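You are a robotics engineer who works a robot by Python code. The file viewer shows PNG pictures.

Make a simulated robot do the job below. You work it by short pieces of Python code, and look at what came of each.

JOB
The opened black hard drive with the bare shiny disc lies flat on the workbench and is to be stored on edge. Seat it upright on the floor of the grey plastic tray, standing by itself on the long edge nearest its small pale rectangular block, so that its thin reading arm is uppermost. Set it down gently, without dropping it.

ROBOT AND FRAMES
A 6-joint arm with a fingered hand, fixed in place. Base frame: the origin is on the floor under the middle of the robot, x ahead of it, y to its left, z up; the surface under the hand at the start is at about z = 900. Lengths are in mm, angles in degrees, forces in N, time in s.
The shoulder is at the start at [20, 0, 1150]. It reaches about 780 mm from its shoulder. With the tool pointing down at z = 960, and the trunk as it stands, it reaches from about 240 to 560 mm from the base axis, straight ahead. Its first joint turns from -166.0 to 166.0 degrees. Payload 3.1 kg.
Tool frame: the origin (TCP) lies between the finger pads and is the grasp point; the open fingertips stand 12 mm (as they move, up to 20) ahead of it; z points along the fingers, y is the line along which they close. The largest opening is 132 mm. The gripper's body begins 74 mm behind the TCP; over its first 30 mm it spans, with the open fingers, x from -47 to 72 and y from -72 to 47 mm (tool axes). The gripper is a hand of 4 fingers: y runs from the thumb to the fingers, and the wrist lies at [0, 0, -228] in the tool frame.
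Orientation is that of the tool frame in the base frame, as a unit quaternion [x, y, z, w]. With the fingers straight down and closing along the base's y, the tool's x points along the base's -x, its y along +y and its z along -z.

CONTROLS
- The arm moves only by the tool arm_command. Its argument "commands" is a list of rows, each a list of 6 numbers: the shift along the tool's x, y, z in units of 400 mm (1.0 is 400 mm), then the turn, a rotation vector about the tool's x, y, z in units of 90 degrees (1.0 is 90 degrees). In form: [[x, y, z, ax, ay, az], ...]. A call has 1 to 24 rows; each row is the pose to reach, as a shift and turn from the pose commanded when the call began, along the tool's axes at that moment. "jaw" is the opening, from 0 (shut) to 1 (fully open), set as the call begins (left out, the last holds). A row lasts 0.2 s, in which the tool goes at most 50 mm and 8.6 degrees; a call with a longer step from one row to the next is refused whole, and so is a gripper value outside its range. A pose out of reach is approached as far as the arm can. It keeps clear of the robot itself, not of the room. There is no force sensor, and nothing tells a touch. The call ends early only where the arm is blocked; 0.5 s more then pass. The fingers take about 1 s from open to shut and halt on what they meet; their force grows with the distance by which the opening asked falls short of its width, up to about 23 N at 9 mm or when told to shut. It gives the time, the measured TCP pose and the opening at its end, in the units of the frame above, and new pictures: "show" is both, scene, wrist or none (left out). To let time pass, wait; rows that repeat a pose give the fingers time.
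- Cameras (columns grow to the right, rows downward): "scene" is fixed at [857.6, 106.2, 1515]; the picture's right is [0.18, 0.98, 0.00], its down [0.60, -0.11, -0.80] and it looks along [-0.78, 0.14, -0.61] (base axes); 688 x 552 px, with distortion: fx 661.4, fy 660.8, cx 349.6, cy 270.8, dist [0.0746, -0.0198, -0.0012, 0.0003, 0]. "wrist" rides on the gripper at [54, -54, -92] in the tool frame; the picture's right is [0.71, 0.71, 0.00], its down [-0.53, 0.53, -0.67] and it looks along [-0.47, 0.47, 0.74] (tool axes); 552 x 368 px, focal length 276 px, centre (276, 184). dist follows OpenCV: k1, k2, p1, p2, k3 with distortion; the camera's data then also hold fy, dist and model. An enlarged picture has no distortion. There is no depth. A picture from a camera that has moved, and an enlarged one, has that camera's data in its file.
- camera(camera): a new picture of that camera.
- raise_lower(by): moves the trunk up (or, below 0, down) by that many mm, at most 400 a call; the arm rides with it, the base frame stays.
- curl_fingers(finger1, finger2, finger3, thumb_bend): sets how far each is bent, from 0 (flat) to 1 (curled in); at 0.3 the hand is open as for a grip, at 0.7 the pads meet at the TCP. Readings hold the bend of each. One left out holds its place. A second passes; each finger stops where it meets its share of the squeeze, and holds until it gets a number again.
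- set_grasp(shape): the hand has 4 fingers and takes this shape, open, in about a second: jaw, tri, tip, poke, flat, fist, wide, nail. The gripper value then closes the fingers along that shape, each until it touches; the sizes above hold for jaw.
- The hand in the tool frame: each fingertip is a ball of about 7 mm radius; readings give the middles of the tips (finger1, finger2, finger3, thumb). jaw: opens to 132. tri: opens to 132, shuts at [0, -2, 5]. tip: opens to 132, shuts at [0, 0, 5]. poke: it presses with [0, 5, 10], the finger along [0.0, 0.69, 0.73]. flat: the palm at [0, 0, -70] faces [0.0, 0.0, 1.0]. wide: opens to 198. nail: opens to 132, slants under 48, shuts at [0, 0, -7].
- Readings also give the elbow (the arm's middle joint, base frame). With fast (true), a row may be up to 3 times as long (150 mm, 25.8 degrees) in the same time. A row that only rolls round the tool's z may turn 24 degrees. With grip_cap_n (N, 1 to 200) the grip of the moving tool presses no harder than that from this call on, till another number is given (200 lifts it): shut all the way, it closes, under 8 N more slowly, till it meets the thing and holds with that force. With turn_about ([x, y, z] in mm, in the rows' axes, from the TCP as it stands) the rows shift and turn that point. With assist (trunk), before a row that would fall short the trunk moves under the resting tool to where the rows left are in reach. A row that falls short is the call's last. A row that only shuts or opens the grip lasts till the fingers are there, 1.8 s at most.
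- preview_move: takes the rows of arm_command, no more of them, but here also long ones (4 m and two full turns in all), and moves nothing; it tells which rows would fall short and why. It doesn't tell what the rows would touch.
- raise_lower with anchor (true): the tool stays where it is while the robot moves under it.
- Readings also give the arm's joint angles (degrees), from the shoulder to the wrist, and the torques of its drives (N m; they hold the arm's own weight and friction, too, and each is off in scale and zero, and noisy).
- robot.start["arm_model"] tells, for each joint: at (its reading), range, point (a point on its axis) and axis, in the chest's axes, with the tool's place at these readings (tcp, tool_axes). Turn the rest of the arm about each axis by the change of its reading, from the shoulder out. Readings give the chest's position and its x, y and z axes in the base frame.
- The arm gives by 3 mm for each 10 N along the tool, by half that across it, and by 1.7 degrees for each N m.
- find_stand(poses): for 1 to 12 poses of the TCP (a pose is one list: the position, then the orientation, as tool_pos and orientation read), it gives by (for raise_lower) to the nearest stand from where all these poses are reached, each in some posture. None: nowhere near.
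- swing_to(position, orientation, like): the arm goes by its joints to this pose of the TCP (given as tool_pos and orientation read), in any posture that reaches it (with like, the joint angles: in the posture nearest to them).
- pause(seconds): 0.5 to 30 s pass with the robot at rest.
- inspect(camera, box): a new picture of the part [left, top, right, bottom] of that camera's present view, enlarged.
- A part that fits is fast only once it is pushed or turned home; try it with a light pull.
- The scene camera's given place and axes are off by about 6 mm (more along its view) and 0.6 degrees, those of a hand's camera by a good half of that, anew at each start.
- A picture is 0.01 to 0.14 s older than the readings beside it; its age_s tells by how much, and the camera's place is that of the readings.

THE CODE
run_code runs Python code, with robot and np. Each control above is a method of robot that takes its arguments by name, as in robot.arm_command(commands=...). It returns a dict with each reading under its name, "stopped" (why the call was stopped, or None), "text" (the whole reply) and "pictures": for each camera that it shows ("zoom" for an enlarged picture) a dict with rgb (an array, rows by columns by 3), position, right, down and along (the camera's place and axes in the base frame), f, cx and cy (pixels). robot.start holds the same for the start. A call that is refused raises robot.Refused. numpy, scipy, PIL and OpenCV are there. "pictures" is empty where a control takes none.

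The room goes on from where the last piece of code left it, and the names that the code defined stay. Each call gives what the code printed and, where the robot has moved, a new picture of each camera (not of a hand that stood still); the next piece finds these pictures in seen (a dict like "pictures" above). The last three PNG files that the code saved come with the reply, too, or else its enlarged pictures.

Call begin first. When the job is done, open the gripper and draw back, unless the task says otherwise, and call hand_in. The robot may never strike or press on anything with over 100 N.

Request:
begin()

```text
The code runs in /workdir/runs/start0.
t: 0.0
tool_pos: [-2.5, 439.7, 1190.0]
orientation: [0.0, 1.0, 0.0, 0.0]
finger_gap: 131.9
shape: jaw
bend: [0.3, 0.3, 0.3, 0.3]
fingertips: [[71.4, 0.3, 4.6], [0.1, 71.9, 5.1], [-71.8, 0.9, 5.4], [-0.4, -72.9, 5.0]]
joint angles: [-92.9, 30.8, 0.0, 55.6, 0.0, 93.6, 2.9]
joint torques: [0.17, -9.62, -0.2, -3.65, 0.01, 0.01, -0.07]
elbow: [10.7, 171.8, 1368.7]
trunk travel left (down, up): [-275.0, 111.0]
chest position: [-0.1, 1.5, 1149.9]
chest axes: [[1.0, 0.0, 0.0], [0.0, 1.0, -0.0019], [0.0, 0.0019, 1.0]]
at 0 s; pictures: scene, wrist
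```

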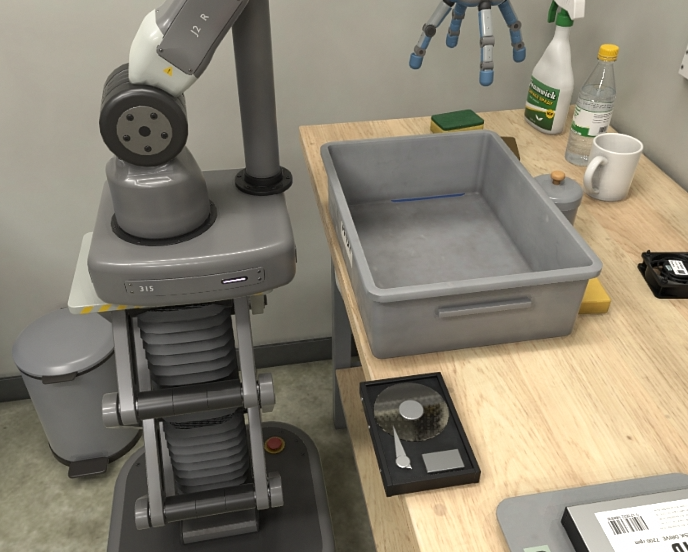

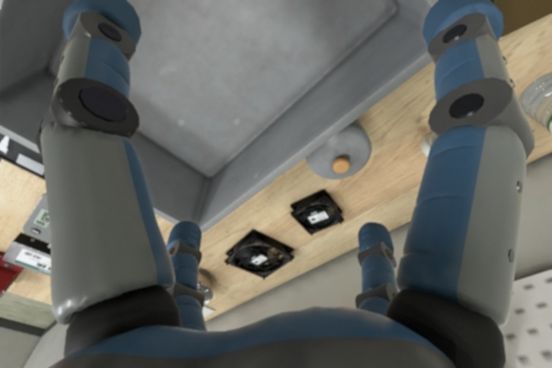

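```python
import json
for k,v in robot.start.items():
    if k not in('pictures','text'): print(k, v)
for c,p in robot.start['pictures'].items():
    print(c,{k:v for k,v in p.items() if k!='rgb'})
r=robot.inspect(camera='scene',box=[340,360,500,510])
r2=robot.inspect(camera='scene',box=[300,100,630,380])
```

```text
stopped None
t 0.0
tool_pos [-2.5, 439.7, 1190.0]
orientation [0.0, 1.0, 0.0, 0.0]
finger_gap 131.9
shape jaw
bend [0.3, 0.3, 0.3, 0.3]
fingertips [[71.4, 0.3, 4.6], [0.1, 71.9, 5.1], [-71.8, 0.9, 5.4], [-0.4, -72.9, 5.0]]
joint angles [-92.9, 30.8, 0.0, 55.6, 0.0, 93.6, 2.9]
joint torques [0.17, -9.62, -0.2, -3.65, 0.01, 0.01, -0.07]
elbow [10.7, 171.8, 1368.7]
trunk travel left (down, up) [-275.0, 111.0]
chest position [-0.1, 1.5, 1149.9]
chest axes [[1.0, 0.0, 0.0], [0.0, 1.0, -0.0019], [0.0, 0.0019, 1.0]]
arm_model {'at': [-92.95, 30.78, 0.0, 55.56, 0.0, 93.61, 2.94], 'range': [[-164.0, 164.0], [-84.0, 118.0], [0.0, 0.0], [2.0, 147.0], [-164.0, 164.0], [-115.0, 115.0], [-172.0, 172.0]], 'point': [[20.0, -1.9, -150.4], [20.0, -2.2, 0.7], [17.8, 39.8, 71.6], [11.2, 166.6, 219.8], [6.9, 250.6, 259.0], [-2.5, 433.8, 271.1], [-2.5, 434.0, 201.1]], 'axis': [[0.0, 0.0019, -1.0], [-0.9987, -0.0514, -0.0001], [0.0, 0.0, 0.0], [-0.9987, -0.0514, -0.0001], [-0.0513, 0.9965, 0.0657], [-0.9987, -0.0514, -0.0002], [0.0001, 0.0028, -1.0]], 'slides': [False, False, False, False, False, False, False], 'tcp': [-2.5, 434.4, 43.2], 'tool_axes': [[-1.0, 0.0, -0.0001], [0.0, 1.0, 0.0028], [0.0001, 0.0028, -1.0]]}
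scene {'position': array([ 857.6,  106.2, 1515. ]), 'right': array([0.1789, 0.9839, 0.    ]), 'down': array([ 0.596 , -0.1084, -0.7956]), 'along': array([-0.7828,  0.1424, -0.6058]), 'f': 661.4, 'cx': 349.6, 'cy': 270.8, 'fy': 660.8, 'dist': array([ 0.0746, -0.0198, -0.0012,  0.0003,  0.    ]), 'model': 'radial', 'age_s': 0.018}
wrist {'position': array([ -57.4,  384.8, 1283.3]), 'right': array([-0.7081,  0.7061, -0.0016]), 'down': array([0.525 , 0.5281, 0.6673]), 'along': array([ 0.472 ,  0.4717, -0.7448]), 'f': 276.1, 'cx': 276.0, 'cy': 184.0, 'age_s': 0.042}
at 0 s; pictures: 002_zoom.png, 003_zoom.png
```

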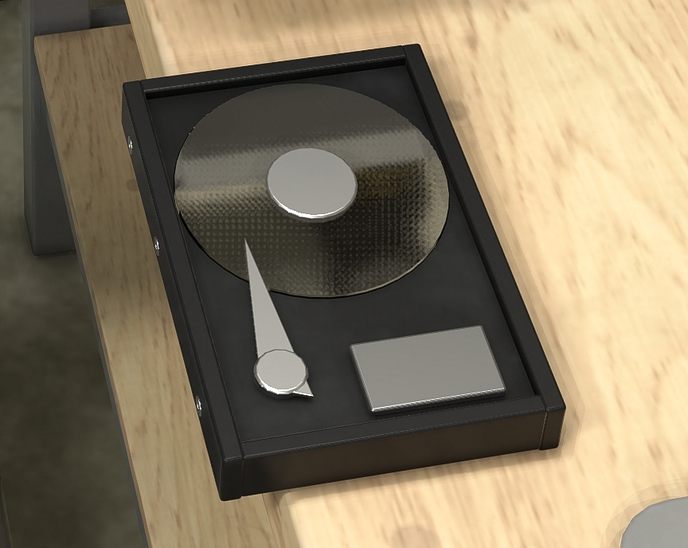

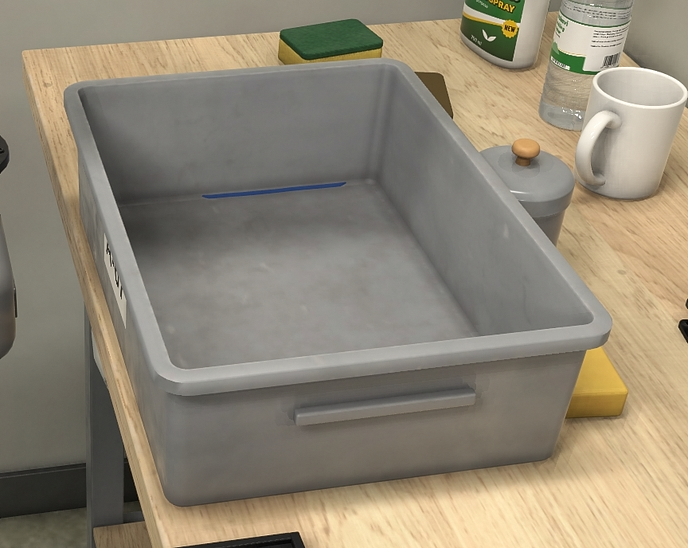

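```python
import cv2
from scipy.spatial.transform import Rotation as Rot
np.set_printoptions(precision=1,suppress=True,linewidth=150)
def ray(p,u,v):
    if 'dist' in p and p.get('dist') is not None and np.any(p['dist']):
        K=np.array([[p['f'],0,p['cx']],[0,p.get('fy',p['f']),p['cy']],[0,0,1]])
        x,y=cv2.undistortPoints(np.array([[[u,v]]],float),K,np.array(p['dist']))[0,0]
    else:
        x=(u-p['cx'])/p['f'];y=(v-p['cy'])/p.get('fy',p['f'])
    d=np.array(p['along'])+x*np.array(p['right'])+y*np.array(p['down'])
    return np.array(p['position'],float),d/np.linalg.norm(d)
def hit(p,u,v,z):
    o,d=ray(p,u,v);return o+d*(z-o[2])/d[2]
def proj(p,P):
    P=np.array(P,float)-p['position'];c=np.array([P@p['right'],P@p['down'],P@p['along']])
    if 'dist' in p and p.get('dist') is not None and np.any(p['dist']):
        K=np.array([[p['f'],0,p['cx']],[0,p.get('fy',p['f']),p['cy']],[0,0,1]])
        return cv2.projectPoints(c[None],np.zeros(3),np.zeros(3),K,np.array(p['dist']))[0][0,0]
    return np.array([p['cx']+p['f']*c[0]/c[2],p['cy']+p.get('fy',p['f'])*c[1]/c[2]])
Z1=r['pictures']['zoom'];Z2=r2['pictures']['zoom'];S0=robot.start['pictures']['scene']
print({k:v for k,v in Z1.items() if k!='rgb'})
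for n,uv in dict(FL=(123,82),FR=(420,43),NR=(566,405),NL=(219,461)).items(): print(n,hit(Z1,*uv,926))
for n,uv in dict(NRb=(558,447),NLb=(221,500),edge1=(281,494),edge2=(292,546),edge3=(161,76),edge4=(138,0)).items(): print(n,hit(Z1,*uv,900))
for n,uv in dict(b1=(170,505),b2=(555,458),e=(22,50),e2=(168,546)).items(): print(n,hit(Z2,*uv,900))
for z in (1000,1020):
  for n,uv in dict(FL=(64,83),FR=(405,57),NR=(615,325),NL=(158,385)).items(): print(z,n,hit(Z2,*uv,z))
for n,uv in dict(FR=(375,180),tapeL=(203,197),tapeR=(347,182)).items(): print(n,hit(Z2,*uv,903))
print(hit(S0,300,126,900),hit(S0,376,550,900))
```

```text
{'position': array([ 857.6,  106.2, 1515. ]), 'right': array([0.2, 1. , 0. ]), 'down': array([ 0.6, -0.1, -0.8]), 'along': array([-0.8,  0.1, -0.6]), 'f': 2437.9, 'cx': 85.7, 'cy': -327.9, 'age_s': 0.018}
FL [316.2 217.1 926. ]
FR [316.6 317.6 926. ]
NR [461.4 317.9 926. ]
NL [461.8 216.1 926. ]
NRb [457.5 320.  900. ]
NLb [457.1 218.7 900. ]
edge1 [458.3 236.1 900. ]
edge2 [475.2 235.1 900. ]
edge3 [291.9 235.3 900. ]
edge4 [254.7 234.7 900. ]
b1 [254.3 249.2 900. ]
b2 [257.2 521.8 900. ]
e [-461.1  235.9  900. ]
e2 [290.4 240.2 900. ]
1000 FL [-173.5  243.1 1000. ]
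1000 FR [-169.8  555.5 1000. ]
1000 NR [ 241.4  549.9 1000. ]
1000 NL [ 248.3  240.5 1000. ]
1020 FL [-133.5  237.7 1020. ]
1020 FR [-129.9  538.1 1020. ]
1020 NR [ 265.3  532.7 1020. ]
1020 NL [ 272.   235.3 1020. ]
FR [-120.9  522.1  903. ]
tapeL [-120.   359.4  903. ]
tapeR [-122.1  495.6  903. ]
[-460.   237.9  900. ] [512.4 195.3 900. ]
at 0 s; pictures: none, as the robot has not moved
```

```python
from scipy.optimize import least_squares
from PIL import Image, ImageDraw
AM=robot.start['arm_model']
def fk(q,chest=np.array([-0.1,1.5,1149.9]),allp=False):
    R=np.eye(3);t=np.zeros(3);pts=[]
    for i in range(7):
        p=np.array(AM['point'][i]);a=np.array(AM['axis'][i]);pts.append(R@p+t+chest)
        if np.linalg.norm(a)<.5: continue
        Ri=Rot.from_rotvec(a/np.linalg.norm(a)*np.radians(q[i]-AM['at'][i])).as_matrix()
        t=R@(p-Ri@p)+t;R=R@Ri
    P=R@np.array(AM['tcp'])+t+chest;RR=R@np.array(AM['tool_axes']).T
    return (P,RR,pts) if allp else (P,RR)
idx=[0,1,3,4,5,6];lo=np.array(AM['range'])[idx,0];hi=np.array(AM['range'])[idx,1]
def ik(P,R,q0,dz=0):
    ch=np.array([-0.1,1.5,1149.9+dz])
    def f(x):
        q=np.zeros(7);q[idx]=x;p,r=fk(q,ch)
        return np.r_[p-P,200*Rot.from_matrix(r@R.T).as_rotvec()]
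    s=least_squares(f,np.clip(np.array(q0)[idx],lo+.1,hi-.1),bounds=(lo,hi))
    q=np.zeros(7);q[idx]=s.x;return q,np.linalg.norm(s.fun)
Rdown=Rot.from_quat([0,1,0,0]).as_matrix()
def Rx(a):return Rot.from_euler('x',a,degrees=True).as_matrix()
def Ry(a):return Rot.from_euler('y',a,degrees=True).as_matrix()
def Rz(a):return Rot.from_euler('z',a,degrees=True).as_matrix()
for name,Rd in (('thumb low',Rdown),('thumb top',Rz(180)@Rdown)):
  for dz in (0,-100):
    print(name,dz)
    q=np.array([-40,40,0,50,0,90,55 if name=='thumb low' else -125.])
    piv=np.array([388,319,900.]);v=np.array([0,-104,13.])
    for a in (90,75,60,45,30,15,0):
        P=piv+Rx(-a)@v;R=Rx(90-a)@Rd
        q,e=ik(P,R,q,dz);print(a,P,q,round(e,1))
```

```text
thumb low 0
90 [ 388.  332. 1004.] [-42.1  50.3   0.   61.5  -0.1  68.3 -47.9] 0.0
75 [ 388.   304.6 1003.8] [-33.8  38.8   0.   84.4  16.3  49.5 -66. ] 0.0
60 [388.  278.3 996.6] [-24.2  35.    0.   98.8  43.2  41.7 -97.7] 0.0
45 [388.  254.7 982.7] [ -14.4   38.3    0.   106.5   68.8   47.2 -130.4] 0.0
30 [388.  235.4 963.3] [  -6.    48.1    0.   107.2   81.6   60.4 -151.5] 0.0
15 [388.  221.9 939.5] [  -0.3   62.4    0.   101.1   85.9   75.4 -162.9] 0.0
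0 [388. 215. 913.] [   2.    79.1    0.    88.2   88.1   90.3 -167.3] 0.0
thumb low -100
90 [ 388.  332. 1004.] [-42.1  47.3   0.   45.7  -0.1  87.  -47.9] 0.0
75 [ 388.   304.6 1003.8] [-33.8  32.    0.   74.   13.5  66.2 -60.8] 0.0
60 [388.  278.3 996.6] [-24.2  25.1   0.   91.6  33.7  55.1 -83.5] 0.0
45 [388.  254.7 982.7] [ -14.4   25.1    0.   103.2   56.8   54.8 -111.5] 0.0
30 [388.  235.4 963.3] [  -6.    31.9    0.   109.    74.1   63.5 -135.6] 0.0
15 [388.  221.9 939.5] [  -0.4   44.2    0.   108.8   83.3   76.4 -152.2] 0.0
0 [388. 215. 913.] [   1.9   59.7    0.   102.6   88.1   90.5 -162.3] 0.0
thumb top 0
90 [ 388.  332. 1004.] [ -52.4   34.2    0.   103.9  -43.8   27.4 -172. ] 108.7
75 [ 388.   304.6 1003.8] [ -41.5   28.4    0.   118.2  -53.1    1.7 -172. ] 95.3
60 [388.  278.3 996.6] [ -24.1   35.     0.    98.8 -136.8  -41.7  -97.7] 0.0
45 [388.  254.7 982.7] [ -14.3   38.3    0.   106.5 -111.2  -47.2 -130.4] 0.0
30 [388.  235.4 963.3] [  -6.    48.1    0.   107.3  -98.4  -60.4 -151.6] 0.0
15 [388.  221.9 939.5] [  -0.3   62.4    0.   101.1  -94.1  -75.4 -162.9] 0.0
0 [388. 215. 913.] [   2.    79.1    0.    88.2  -92.   -90.3 -167.3] 0.0
thumb top -100
90 [ 388.  332. 1004.] [ -56.3   24.3    0.    99.3  -38.2   42.1 -172. ] 132.4
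75 [ 388.   304.6 1003.8] [ -48.    15.5    0.   116.7  -44.7   16.9 -172. ] 123.7
60 [388.  278.3 996.6] [ -24.2   25.1    0.    91.6 -146.3  -55.1  -83.5] 0.0
45 [388.  254.7 982.7] [ -14.4   25.1    0.   103.2 -123.2  -54.8 -111.5] 0.0
30 [388.  235.4 963.3] [  -6.    31.9    0.   109.  -105.9  -63.5 -135.6] 0.0
15 [388.  221.9 939.5] [  -0.4   44.2    0.   108.8  -96.7  -76.4 -152.2] 0.0
0 [388. 215. 913.] [   2.    59.7    0.   102.6  -91.9  -90.5 -162.3] 0.0
at 0 s; pictures: none, as the robot has not moved
```

```python
state={'P':np.array(robot.start['tool_pos'],float),'R':Rot.from_quat(robot.start['orientation']).as_matrix()}
last={}
def rows_for(poses):
    P0,R0=state['P'],state['R']
    return [list(map(float,np.r_[R0.T@(P-P0)/400,np.degrees(Rot.from_matrix(R0.T@R).as_rotvec())/90])) for P,R in poses]
def rep(r):
    Rm=Rot.from_quat(r['orientation']).as_matrix()
    print('t',r['t'],'pos',r['tool_pos'],'err',np.array(r['tool_pos'])-state['P'],'rot err',np.degrees(Rot.from_matrix(Rm@state['R'].T).as_rotvec()),'gap',r['finger_gap'],'stopped',r['stopped'])
    print('  q',r['joint angles'],'tq',r['joint torques'])
def run(poses,quiet=False,**kw):
    global last
    for i in range(0,len(poses),24):
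        ch=poses[i:i+24]
        r=robot.arm_command(commands=rows_for(ch),**kw);last=r
        if r['stopped']:
            print(r['text']);state['P']=np.array(r['tool_pos'],float);state['R']=Rot.from_quat(r['orientation']).as_matrix();raise RuntimeError('stopped')
        state['P'],state['R']=np.array(ch[-1][0],float),ch[-1][1]
    if not quiet: rep(r)
    return r
def line(P,R=None,step=30,ang=6,P0=None,R0=None):
    P0=state['P'] if P0 is None else P0;R0=state['R'] if R0 is None else R0
    P=np.array(P,float);R=R0 if R is None else R
    rv=Rot.from_matrix(R@R0.T).as_rotvec()
    n=max(1,int(np.ceil(max(np.linalg.norm(P-P0)/step,np.degrees(np.linalg.norm(rv))/ang))))
    return [(P0+(P-P0)*k/n,Rot.from_rotvec(rv*k/n).as_matrix()@R0) for k in range(1,n+1)]
def move(P,R=None,step=30,ang=6,**kw): return run(line(P,R,step,ang),**kw)
move([250,330,1190],step=40)
move([335,195,1170],step=40)
r=move([335,195,1060])
print(r['text'])
```

```text
t 2.5 pos [249.9, 328.0, 1192.5] err [-0.1 -2.   2.5] rot err [0. 0. 0.] gap 131.9 stopped None
  q [-54.9, 20.3, 0.0, 71.5, 0.0, 88.2, -35.1] tq [-0.03, -8.53, -0.31, -3.5, -0.01, -0.07, -0.03]
t 4.0 pos [335.4, 192.1, 1171.5] err [ 0.4 -2.9  1.5] rot err [0.  0.1 0. ] gap 131.9 stopped None
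  q [-31.1, 13.3, 0.0, 85.6, 0.1, 81.1, -58.9] tq [-0.27, -6.83, -0.14, -3.98, -0.11, 0.04, -0.03]
t 5.2 pos [334.8, 192.6, 1059.9] err [-0.2 -2.4 -0.1] rot err [0.  0.1 0. ] gap 131.9 stopped None
  q [-31.5, 18.6, 0.0, 102.6, 0.0, 58.8, -58.5] tq [0.2, -7.54, -0.11, -3.08, 0.0, -0.06, -0.06]
t: 5.2
tool_pos: [334.8, 192.6, 1059.9]
orientation: [0.0, 1.0, 0.0, -0.001]
finger_gap: 131.9
shape: jaw
bend: [0.3, 0.3, 0.3, 0.3]
fingertips: [[71.4, 0.3, 4.6], [0.1, 71.9, 5.1], [-71.8, 0.9, 5.4], [-0.4, -72.9, 5.0]]
joint angles: [-31.5, 18.6, 0.0, 102.6, 0.0, 58.8, -58.5]
joint torques: [0.2, -7.54, -0.11, -3.08, 0.0, -0.06, -0.06]
elbow: [121.4, 62.9, 1399.0]
joints allow a turn about the tool's z of: [230.0, -110.0]
trunk travel left (down, up): [-275.0, 111.0]
chest position: [0.0, 1.7, 1150.1]
chest axes: [[1.0, 0.0, -0.0009], [0.0, 1.0, -0.0013], [0.0009, 0.0013, 1.0]]
at 5 s; pictures: scene, wrist
```

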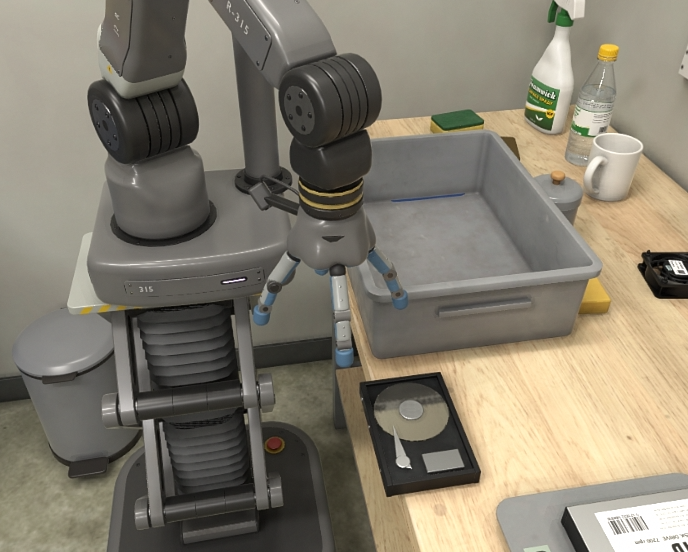

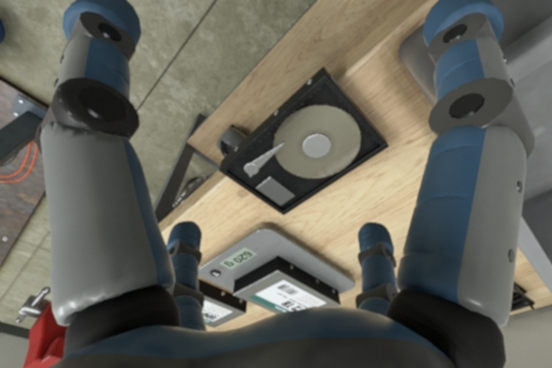

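```python
W1=robot.inspect(camera='wrist',box=[190,55,430,225])['pictures']['zoom']
H1=robot.inspect(camera='scene',box=[230,170,450,380])['pictures']['zoom']
np.set_printoptions(precision=3)
print({k:v for k,v in W1.items() if k!='rgb'},W1['rgb'].shape)
print({k:v for k,v in H1.items() if k!='rgb'},H1['rgb'].shape)
np.set_printoptions(precision=1)
for tip in last['fingertips']:
    P=np.array(last['tool_pos'])+Rot.from_quat(last['orientation']).as_matrix()@tip
    print(P,proj(H1,P))
```

```text
{'position': array([ 280.3,  138.7, 1151.5]), 'right': array([-0.706,  0.708,  0.001]), 'down': array([0.528, 0.526, 0.667]), 'along': array([ 0.472,  0.471, -0.745]), 'f': 597.7, 'cx': 202.4, 'cy': 279.2, 'age_s': 0.049} (368, 552, 3)
{'position': array([ 857.6,  106.2, 1515. ]), 'right': array([0.179, 0.984, 0.   ]), 'down': array([ 0.596, -0.108, -0.796]), 'along': array([-0.783,  0.142, -0.606]), 'f': 1727.0, 'cx': 368.8, 'cy': 262.7, 'age_s': 0.025} (548, 688, 3)
[ 263.4  192.9 1055.4] [320.8 267.4]
[ 334.7  264.5 1054.8] [520.  353.4]
[ 406.6  193.5 1054.4] [382.8 499.1]
[ 335.2  119.7 1054.9] [168. 396.]
at 5 s; pictures: 008_zoom.png, 009_zoom.png
```

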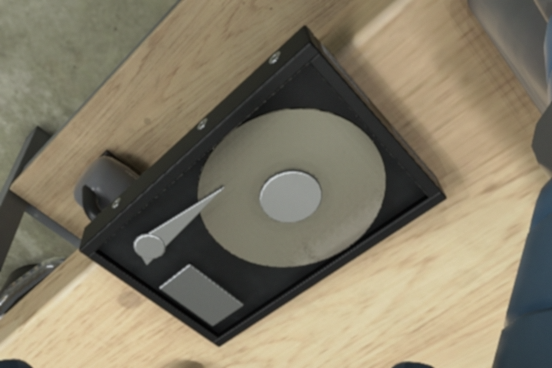

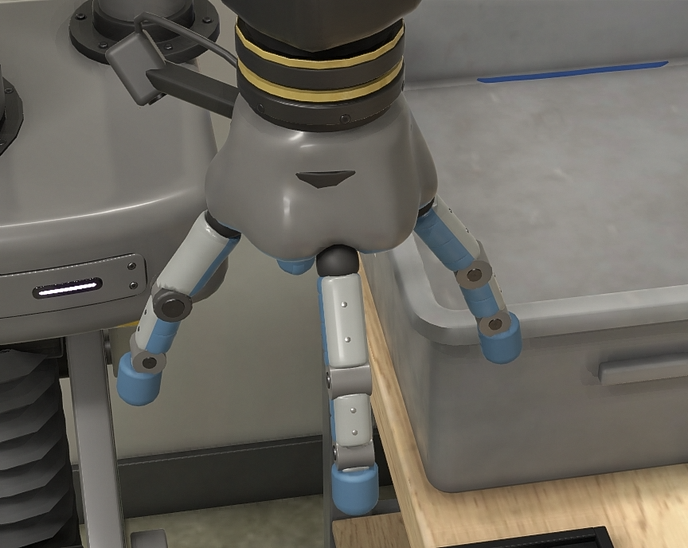

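```python
w1=dict(FL=(316,45),FR=(445,197),NR=(219,345),NL=(81,250),FLb=(306,25),hub=(290,195),piv=(149,245))
for n,uv in w1.items(): print(n,hit(W1,*uv,900 if n.endswith('b') and n!='hub' else 926))
r=move([345,150,985])
W2=robot.inspect(camera='wrist',box=[150,60,450,260])['pictures']['zoom']
H2=robot.inspect(camera='scene',box=[220,270,500,500])['pictures']['zoom']
for tip in last['fingertips']:
    P=np.array(last['tool_pos'])+Rot.from_quat(last['orientation']).as_matrix()@tip
    print(P,proj(H2,P))
```

```text
FL [309.6 228.3 926. ]
FR [310.6 323.7 926. ]
NR [451.6 323.  926. ]
NL [451.2 226.2 926. ]
FLb [310.8 229.2 900. ]
hub [359.3 273.3 926. ]
piv [425.6 247.5 926. ]
t 6.2 pos [344.2, 148.1, 985.3] err [-0.8 -1.9  0.3] rot err [0.  0.1 0. ] gap 131.9 stopped None
  q [-24.4, 24.4, 0.0, 111.7, 0.0, 43.9, -65.6] tq [0.22, -8.18, -0.19, -2.88, -0.06, -0.05, -0.06]
[272.8 148.4 980.8] [192.2 146.5]
[344.1 220.  980.2] [362.2 230.6]
[416.  149.  979.8] [232.8 372.4]
[344.6  75.2 980.3] [ 50.4 272.3]
at 6 s; pictures: scene, wrist, 011_zoom.png, 012_zoom.png
```

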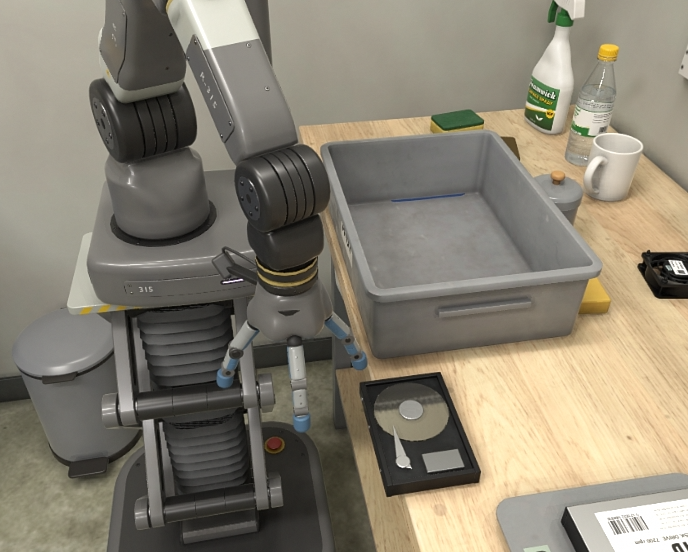

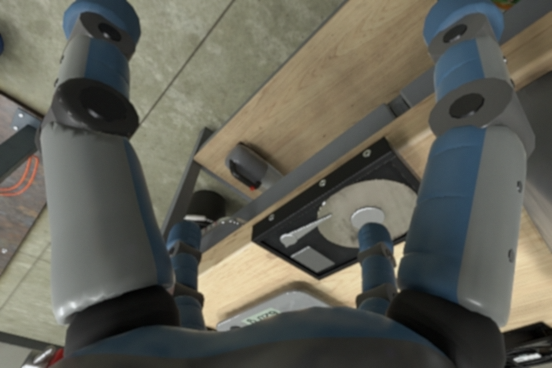

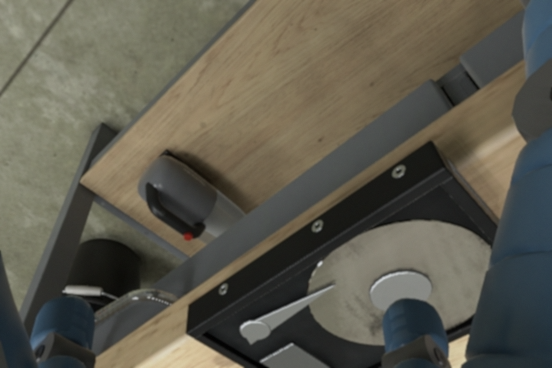

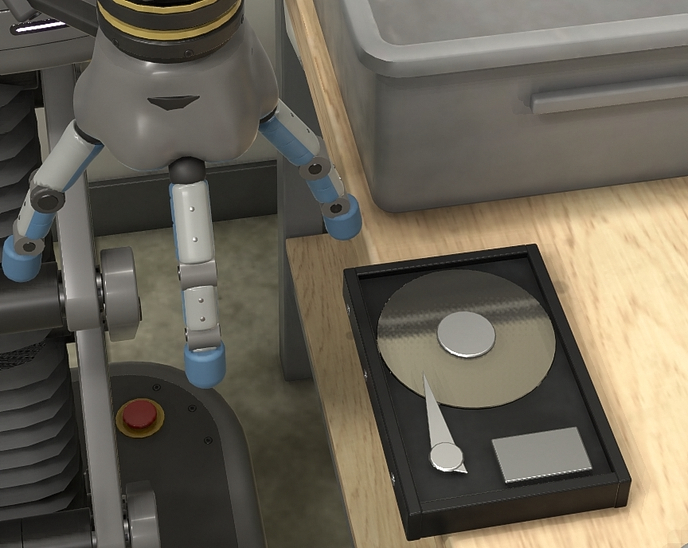

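```python
def tri(*obs):
    A=np.zeros((3,3));b=np.zeros(3);rs=[]
    for p,uv in obs:
        o,d=ray(p,*uv);M=np.eye(3)-np.outer(d,d);A+=M;b+=M@o;rs.append((o,M))
    X=np.linalg.solve(A,b);return X,np.array([np.linalg.norm(M@(X-o)) for o,M in rs])
pairs=dict(s1=((274.5,58),(399,171.5)),s2=((202,124),(317.5,226)),s3=((116.5,203),(223,289.5)),piv=((149,245),(255,330)),hub=((290,195),(401,289)),FLb=((306,25),(432,141)),NL=((81,250),(187,334)),tip=((224,186),(335,285)))
for n,(a,b) in pairs.items(): print(n,*tri((W1,a),(W2,b)))
sc=dict(s1=(130,145),s2=(156,244),s3=(198,405),piv=(281,370),hub=(312,183),NL=(219,461),tip=(246,238))
for n,uv in sc.items(): print(n,hit(Z1,*uv,tri((W1,pairs[n][0]),(W2,pairs[n][1]))[0][2]))
a=robot.inspect(camera='scene',box=[350,400,440,500])
b=robot.inspect(camera='wrist',box=[240,125,400,265])
```

```text
s1 [328.1 228.7 904.9] [0.3 0.3]
s2 [370.5 228.3 905.3] [0.3 0.3]
s3 [431.  228.2 905.4] [0.7 0.7]
piv [430.9 250.9 918.6] [0.6 0.6]
hub [362.8 279.1 916.3] [0.1 0.1]
FLb [311.3 229.5 899.4] [0.4 0.4]
NL [457.7 228.8 918.6] [0.8 0.8]
tip [381.  252.4 918.5] [0.8 0.8]
s1 [324.7 218.  904.9]
s2 [366.9 218.  905.3]
s3 [428.1 218.1 905.4]
piv [429.9 242.3 918.6]
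hub [360.6 269.7 916.3]
NL [456.8 217.5 918.6]
tip [380.2 243.5 918.5]
at 6 s; pictures: 014_zoom.png, 015_zoom.png
```

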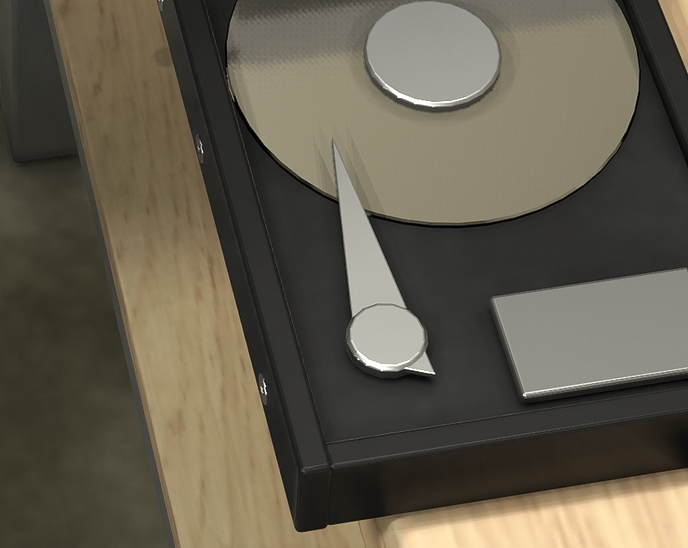

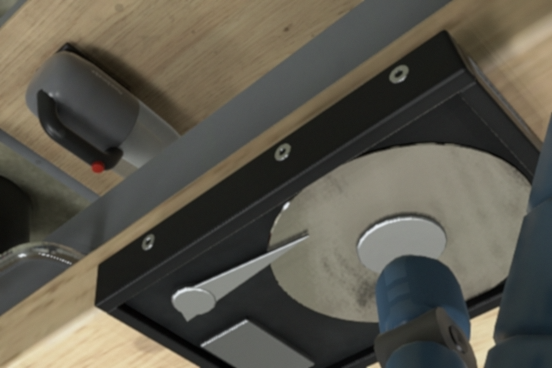

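```python
for n,uv in dict(FL=(123,82),FR=(420,43),NR=(566,405),NL=(219,461)).items(): print(n,hit(Z1,*uv,919.5)+[2,10.5,0])
for n,uv in w1.items(): print(n,hit(W1,*uv,919.5))
move([385,130,1090])
r=robot.raise_lower(by=-100);state['P']=state['P']+[0,0,-100];rep(r);print(r['chest position'])
Rh=Rx(90)@Rdown
q=np.array(r['joint angles'])
ps=line([385,150,930],Rh,ang=7.5)
for P,R in ps+[(np.array([385,150,910.]),Rh),(np.array([385,225,910.]),Rh)]:
    q,e=ik(P,R,q,-100);print(P,q,round(e,1))
print(robot.preview_move(commands=rows_for(ps))['text'])
```

```text
FL [312.2 228.8 919.5]
FR [312.6 330.4 919.5]
NR [459.  330.7 919.5]
NL [459.4 227.8 919.5]
FL [310.5 230.8 919.5]
FR [311.5 329.  919.5]
NR [456.6 328.3 919.5]
NL [456.1 228.7 919.5]
FLb [308.5 222.2 919.5]
hub [361.6 277.2 919.5]
piv [429.8 250.6 919.5]
t 7.5 pos [387.0, 128.4, 1091.4] err [ 2.  -1.6  1.4] rot err [0.  0.1 0. ] gap 131.9 stopped None
  q [-19.3, 20.0, 0.0, 93.4, 0.0, 66.7, -70.7] tq [-0.27, -7.56, -0.09, -3.58, -0.08, -0.06, -0.03]
t 9.3 pos [386.5, 128.1, 992.9] err [ 1.5 -1.9  2.9] rot err [0. 0. 0.] gap 131.9 stopped None
  q [-19.3, 20.0, 0.0, 93.4, -0.1, 66.5, -70.7] tq [0.0, -7.57, -0.41, -3.29, 0.0, -0.04, -0.07]
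[-0.0, -0.2, 1051.6]
[385.  131.7 985. ] [-15.7  19.1   0.   96.9   8.1  62.2 -77.9] 0.0
[385.  133.3 980. ] [-11.7  18.6   0.  100.1  17.   59.4 -86.8] 0.0
[385. 135. 975.] [ -7.6  18.9   0.  102.9  26.5  58.  -96.6] 0.0
[385.  136.7 970. ] [  -3.7   20.2    0.   105.3   35.9   58.  -106.7] 0.0
[385.  138.3 965. ] [  -0.1   22.3    0.   107.3   44.8   59.6 -116.6] 0.0
[385. 140. 960.] [   3.2   25.3    0.   108.7   52.7   62.4 -125.8] 0.0
[385.  141.7 955. ] [   6.    29.1    0.   109.4   59.4   66.3 -134. ] 0.0
[385.  143.3 950. ] [   8.3   33.7    0.   109.6   64.9   70.9 -141.2] 0.0
[385. 145. 945.] [  10.1   38.9    0.   109.    69.4   76.1 -147.3] 0.0
[385.  146.7 940. ] [  11.3   44.6    0.   107.7   73.    81.8 -152.5] 0.0
[385.  148.3 935. ] [  11.9   50.6    0.   105.6   76.1   87.8 -156.8] 0.0
[385. 150. 930.] [  12.    56.9    0.   102.9   78.7   94.  -160.2] 0.0
[385. 150. 910.] [  12.    60.6    0.   100.9   78.6   93.7 -161.9] 0.0
[385. 225. 910.] [   0.4   60.     0.   103.2   89.6   90.  -163.1] 0.0
every row is in reach
fingertips at the last pose, as now bent (base frame): [[314.0, 154.0, 932.0], [386.0, 154.0, 1004.0], [458.0, 154.0, 932.0], [386.0, 154.0, 859.0]]
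at 9 s; pictures: scene, wrist
```

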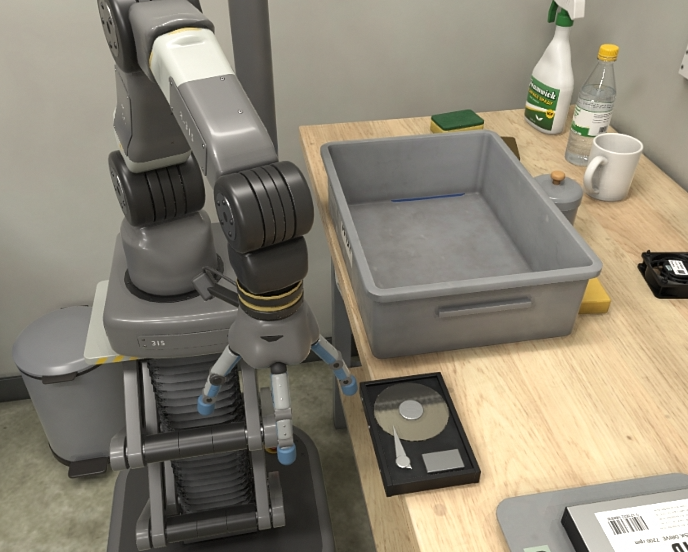

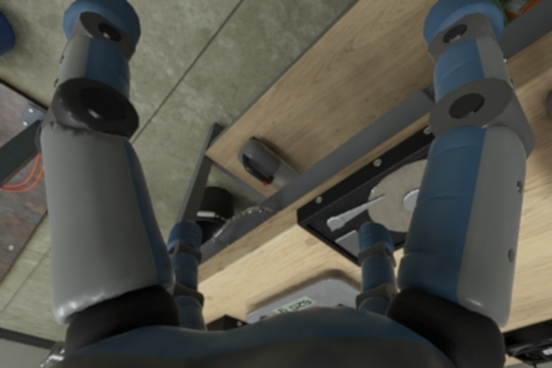

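```python
r=run(ps)
r=move([385,150,910])
r=robot.set_grasp(shape='tip');print(r['text'])
r=run([(state['P'],state['R'])]*3,jaw=40/132);print(r['text'])
H3=robot.inspect(camera='scene',box=[220,340,440,516])['pictures']['zoom']
```

```text
t 12.7 pos [385.4, 150.4, 932.3] err [0.4 0.4 2.3] rot err [ 0.   0.2 -0.1] gap 132.0 stopped None
  q [12.2, 56.5, 0.0, 103.3, 78.6, 94.2, -160.1] tq [-0.03, -9.9, -0.29, -1.59, 0.28, 0.62, -0.03]
t 13.4 pos [385.7, 149.0, 912.1] err [ 0.7 -1.   2.1] rot err [ 0.   0.2 -0.1] gap 132.0 stopped None
  q [12.3, 60.2, 0.0, 101.5, 78.5, 93.9, -161.9] tq [0.14, -10.78, -0.13, -1.38, 0.22, 0.61, -0.1]
t: 14.3
tool_pos: [385.7, 149.0, 912.3]
orientation: [0.002, 0.707, 0.707, -0.001]
finger_gap: 132.0
shape: tip
bend: [0.08, 0.3, 0.08, 0.24]
fingertips: [[94.6, -0.5, -7.8], [0.1, 71.9, 5.1], [-94.8, -0.1, -8.0], [-0.4, -72.9, 5.0]]
joint angles: [12.3, 60.1, 0.0, 101.6, 78.5, 93.8, -161.9]
joint torques: [0.33, -10.34, -0.45, -1.42, 0.25, 0.73, -0.02]
elbow: [269.0, -54.2, 1160.0]
trunk travel left (down, up): [-175.0, 211.0]
chest position: [2.4, 0.5, 1050.7]
chest axes: [[1.0, 0.0, -0.0013], [0.0, 1.0, -0.0006], [0.0013, 0.0006, 1.0]]
t 17.0 pos [385.7, 149.0, 912.3] err [ 0.7 -1.   2.3] rot err [ 0.   0.2 -0.1] gap 39.8 stopped None
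  q [12.3, 60.1, 0.0, 101.6, 78.5, 93.8, -161.9] tq [0.13, -9.99, -0.22, -1.55, 0.22, 0.68, -0.02]
t: 17.0
tool_pos: [385.7, 149.0, 912.3]
orientation: [0.002, 0.707, 0.707, -0.001]
finger_gap: 39.8
shape: tip
bend: [0.09, 0.58, 0.09, 0.58]
fingertips: [[92.3, -0.7, -5.2], [0.0, 27.1, 5.3], [-92.3, 0.1, -5.0], [0.1, -26.6, 4.8]]
joint angles: [12.3, 60.1, 0.0, 101.6, 78.5, 93.8, -161.9]
joint torques: [0.13, -9.99, -0.22, -1.55, 0.22, 0.68, -0.02]
elbow: [269.0, -54.2, 1160.0]
joints allow a turn about the tool's z of: [330.0, -10.0]
trunk travel left (down, up): [-175.0, 211.0]
chest position: [2.4, 0.5, 1050.7]
chest axes: [[1.0, 0.0, -0.0013], [0.0, 1.0, -0.0006], [0.0013, 0.0006, 1.0]]
at 17 s; pictures: scene, wrist, 024_zoom.png
```

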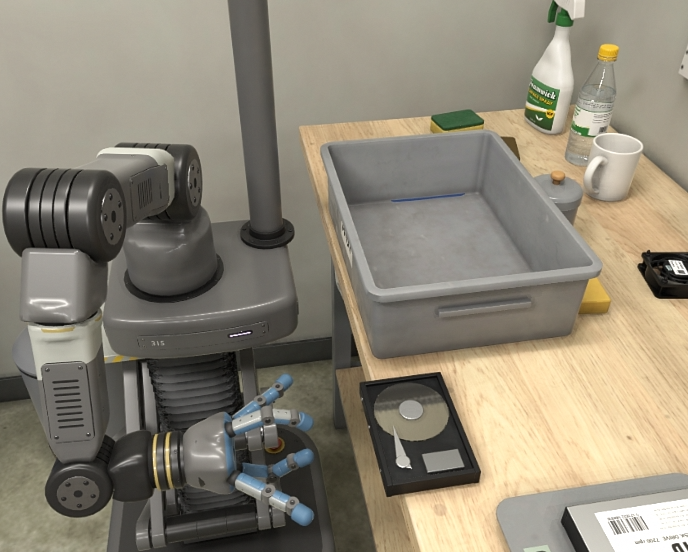

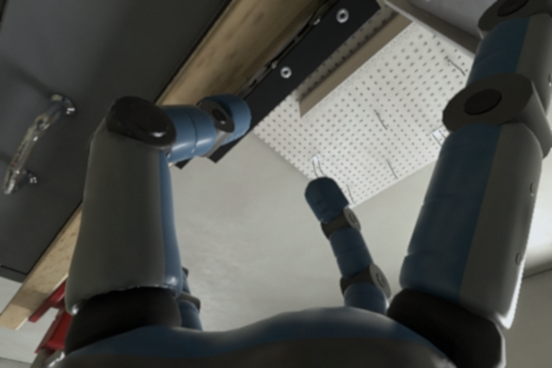

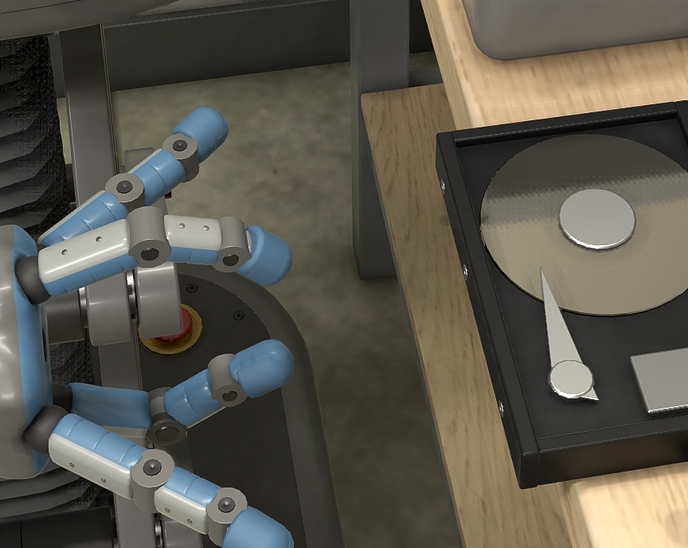

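```python
W3=robot.inspect(camera='wrist',box=[150,0,420,180])['pictures']['zoom']
print(W3['position'])
im=Image.fromarray(np.clip((W3['rgb']/255.)**0.6*255,0,255).astype('uint8')).resize((1104,736),Image.LANCZOS)
d=ImageDraw.Draw(im)
def pl(d,p,A,B,c,s=2):
    pts=[tuple(proj(p,np.array(A)+(np.array(B)-np.array(A))*t)*s) for t in np.linspace(0,1,10)]
    d.line(pts,fill=c,width=1)
pl(d,W3,[311,229,900],[458,228.3,900],'red');pl(d,W3,[311,229,920],[458,228.3,920],'red')
pl(d,W3,[300,245,900],[500,245,900],'lime');pl(d,W3,[300,245,870],[500,245,870],'cyan')
for P in ([328.1,228.7,904.9],[370.5,228.3,905.3]):
    u,v=proj(W3,P)*2;d.ellipse([u-3,v-3,u+3,v+3],outline='yellow')
im.save('w3.png')
```

```text
[329.7  56.6 858.6]
at 17 s; pictures: w3.png
```

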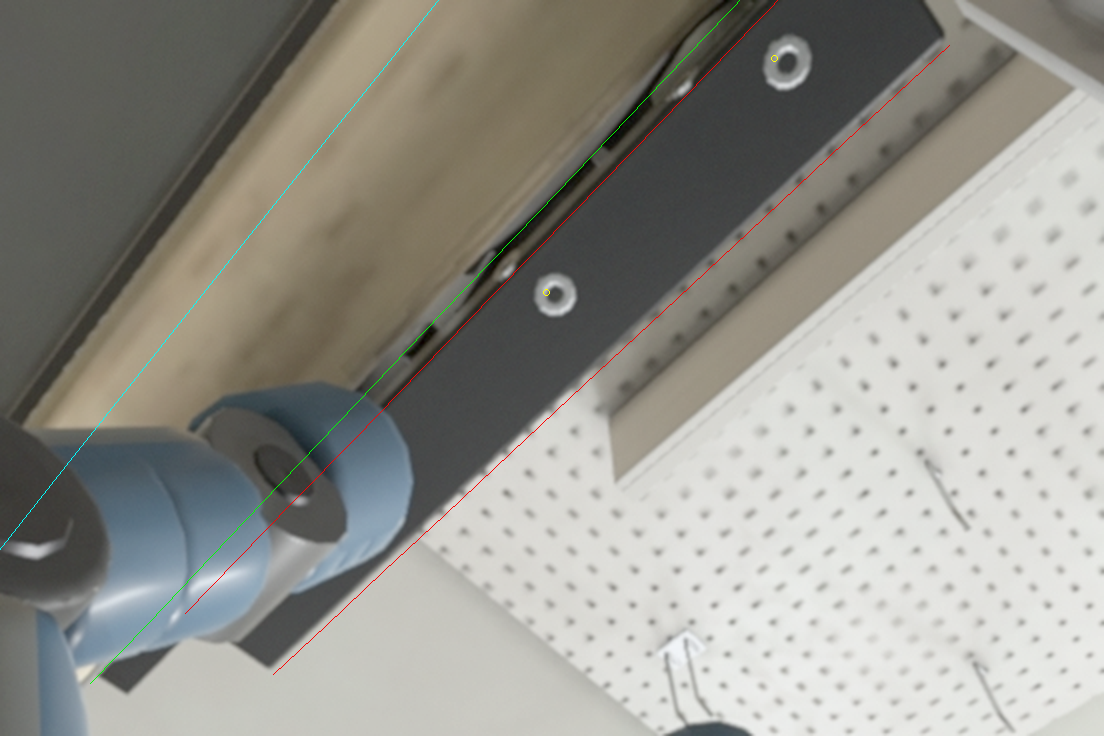

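```python
def yz(p,uv):
    o,d=ray(p,*uv);return o[1:],d[1:]/np.linalg.norm(d[1:])
def tri2(*obs):
    A=np.zeros((2,2));b=np.zeros(2)
    for p,uv in obs:
        o,d=yz(p,uv);M=np.eye(2)-np.outer(d,d);A+=M;b+=M@o
    return np.linalg.solve(A,b)
print(tri2((W3,(100,108)),(W2,(500,73))),tri2((W3,(170,18)),(W2,(120,340))),tri2((W3,(170,18)),(W2,(300,211))))
print('top silhouette from below',hit(W3,285,75,898),hit(W3,285,75,900),hit(W3,200,173,898))
for n,a,b,c in (('s1',(274.5,58),(399,171.5),(393.5,31)),('s2',(202,124),(317.5,226),(277.5,147.5))): print(n,*tri((W1,a),(W2,b),(W3,c)))
print('NL top',*tri((W1,(81,250)),(W2,(187,334)),(W3,(136,333))))
H4=robot.inspect(camera='scene',box=[370,470,430,520])['pictures']['zoom']
im=Image.fromarray(H4['rgb']);d=ImageDraw.Draw(im);off=np.array([2,10.5,0])
for y,z,c in ((245,900,'red'),(245,860,'cyan'),(228.3,900,'lime'),(228.3,919.5,'lime')):
    pl(d,H4,np.array([400,y,z])-off,np.array([520,y,z])-off,c,1)
im.save('h4.png')
```

```text
[247.6 862.8] [247.4 863.1] [246. 863.]
top silhouette from below [357.7 249.5 898. ] [359.2 259.3 900. ] [397. 242. 898.]
s1 [327.7 228.  906.2] [0.2 0.5 0.4]
s2 [370.  227.7 906.3] [0.3 0.5 0.3]
NL top [457.2 228.7 918.9] [0.6 1.  0.3]
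at 17 s; pictures: h4.png
```

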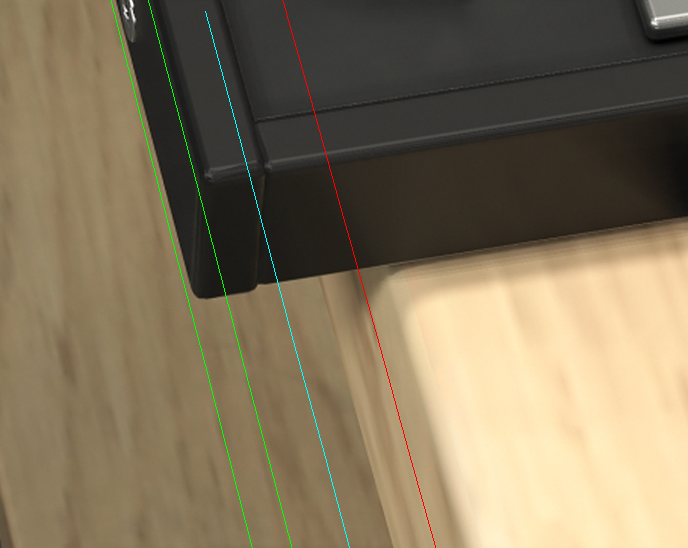

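```python
r=move([384.5,205,908],step=15)
W4=robot.inspect(camera='wrist',box=[150,60,420,240])['pictures']['zoom']
H5=robot.inspect(camera='scene',box=[300,380,440,492])['pictures']['zoom']
print(r['fingertips'],r['chest position'])
```

```text
t 18.3 pos [384.8, 203.7, 911.1] err [ 0.3 -1.3  3.1] rot err [ 0.   0.2 -0.1] gap 40.0 stopped None
  q [4.0, 59.9, 0.0, 103.3, 86.3, 91.1, -163.1] tq [0.44, -10.18, -0.28, -1.37, 0.22, 0.69, -0.08]
[[96.4, -0.1, -8.6], [0.0, 27.1, 5.3], [-95.9, -0.8, -9.5], [0.1, -26.6, 4.8]] [2.4, 0.7, 1050.7]
at 18 s; pictures: scene, wrist, 029_zoom.png, 030_zoom.png
```

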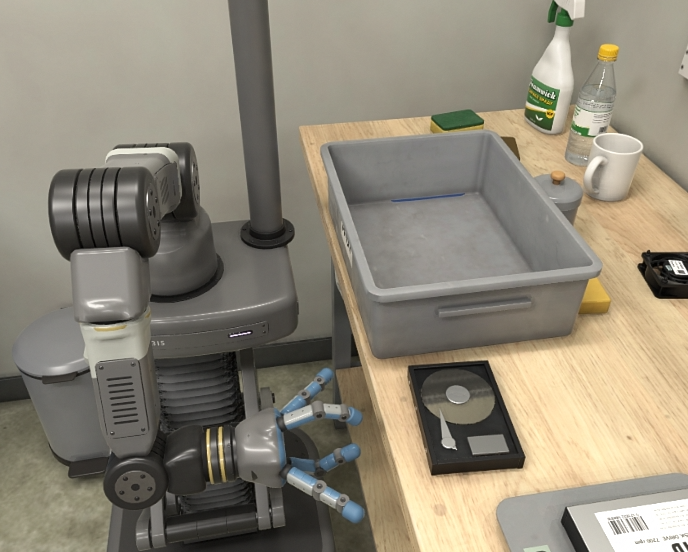

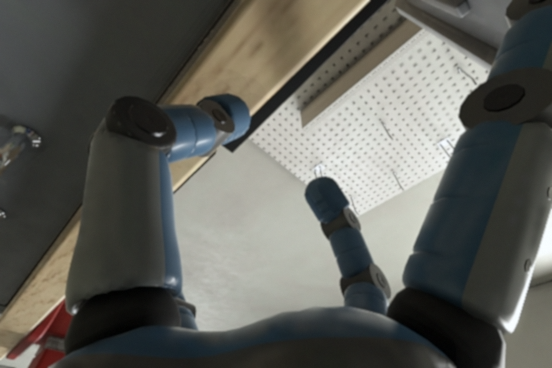

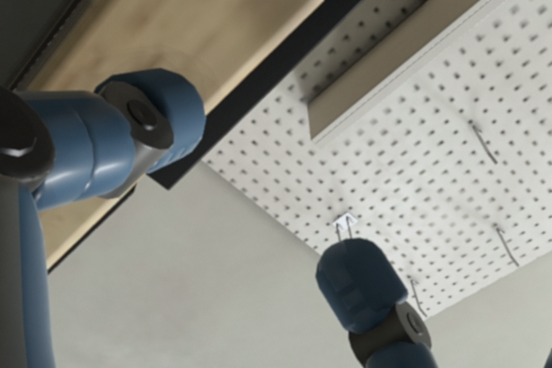

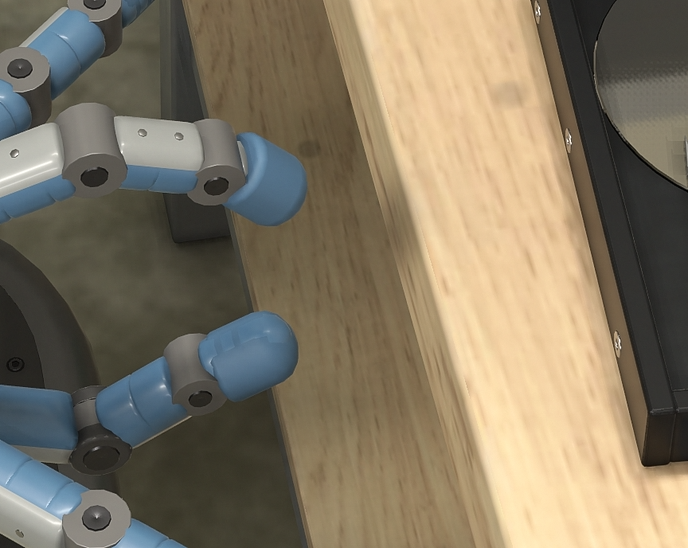

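```python
A=robot.inspect(camera='scene',box=[380,345,540,485])['pictures']['zoom']
r=robot.pause(seconds=3);rep(r)
B=robot.inspect(camera='scene',box=[380,345,540,485])['pictures']['zoom']
print(np.abs(A['rgb'].astype(float)-B['rgb']).mean())
S1=robot.camera(camera='scene')['pictures']['scene']
dif=np.abs(cv2.GaussianBlur(S1['rgb'].astype(float),(5,5),0)-cv2.GaussianBlur(S0['rgb'].astype(float),(5,5),0)).max(2)
Image.fromarray(np.clip(dif*4,0,255).astype('uint8')).save('dif.png')
Image.fromarray(B['rgb']).save('B.png')
```

```text
t 21.3 pos [384.6, 203.7, 910.8] err [ 0.1 -1.3  2.8] rot err [ 0.   0.2 -0.1] gap 40.0 stopped None
  q [3.9, 60.0, 0.0, 103.3, 86.4, 91.1, -163.2] tq [0.32, -10.44, -0.3, -1.26, 0.21, 0.7, -0.04]
53.227229566287555
at 21 s; pictures: scene, wrist, dif.png, B.png
```

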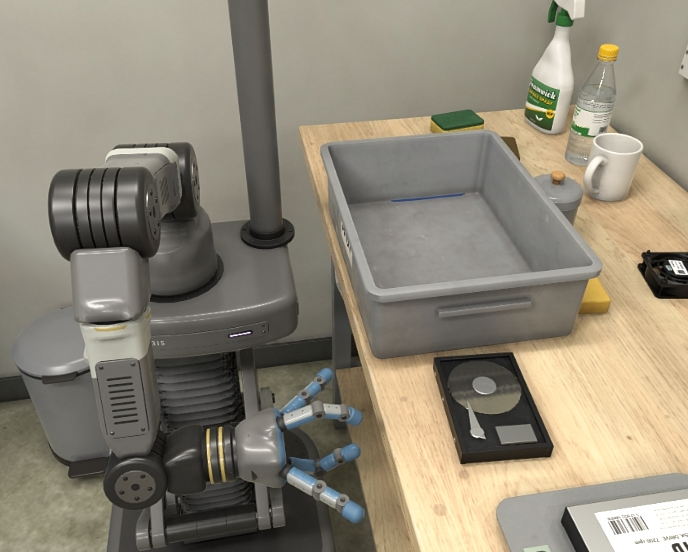

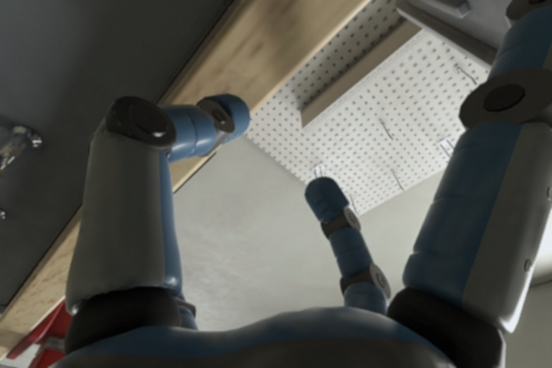

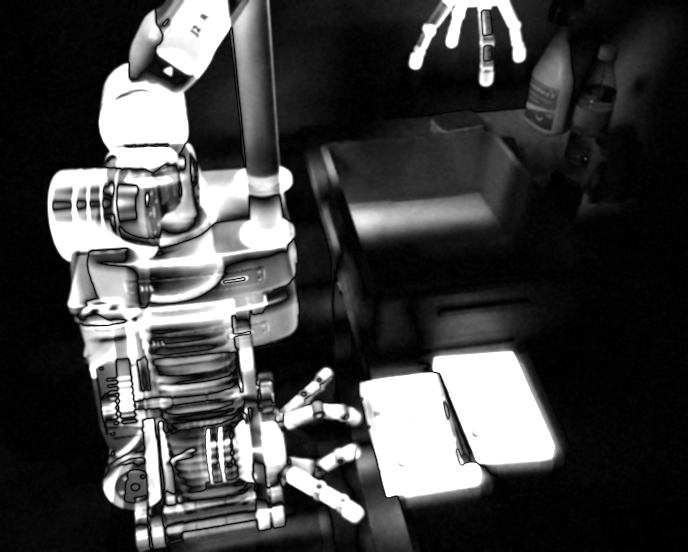

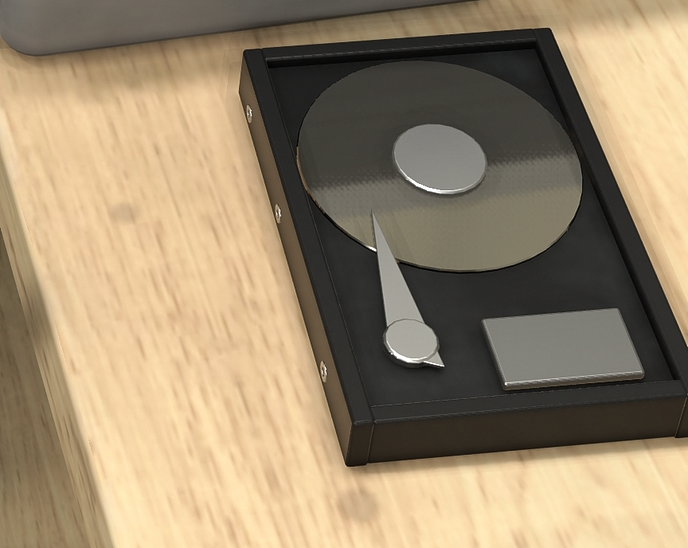

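```python
r=robot.pause(seconds=4)
C=robot.inspect(camera='scene',box=[380,345,540,485])['pictures']['zoom']
print(np.abs(C['rgb'].astype(float)-B['rgb']).mean())
D=robot.inspect(camera='scene',box=[410,330,580,480])['pictures']['zoom']
```

```text
0.8250544616081028
at 25 s; pictures: scene, wrist, 038_zoom.png, 039_zoom.png
```

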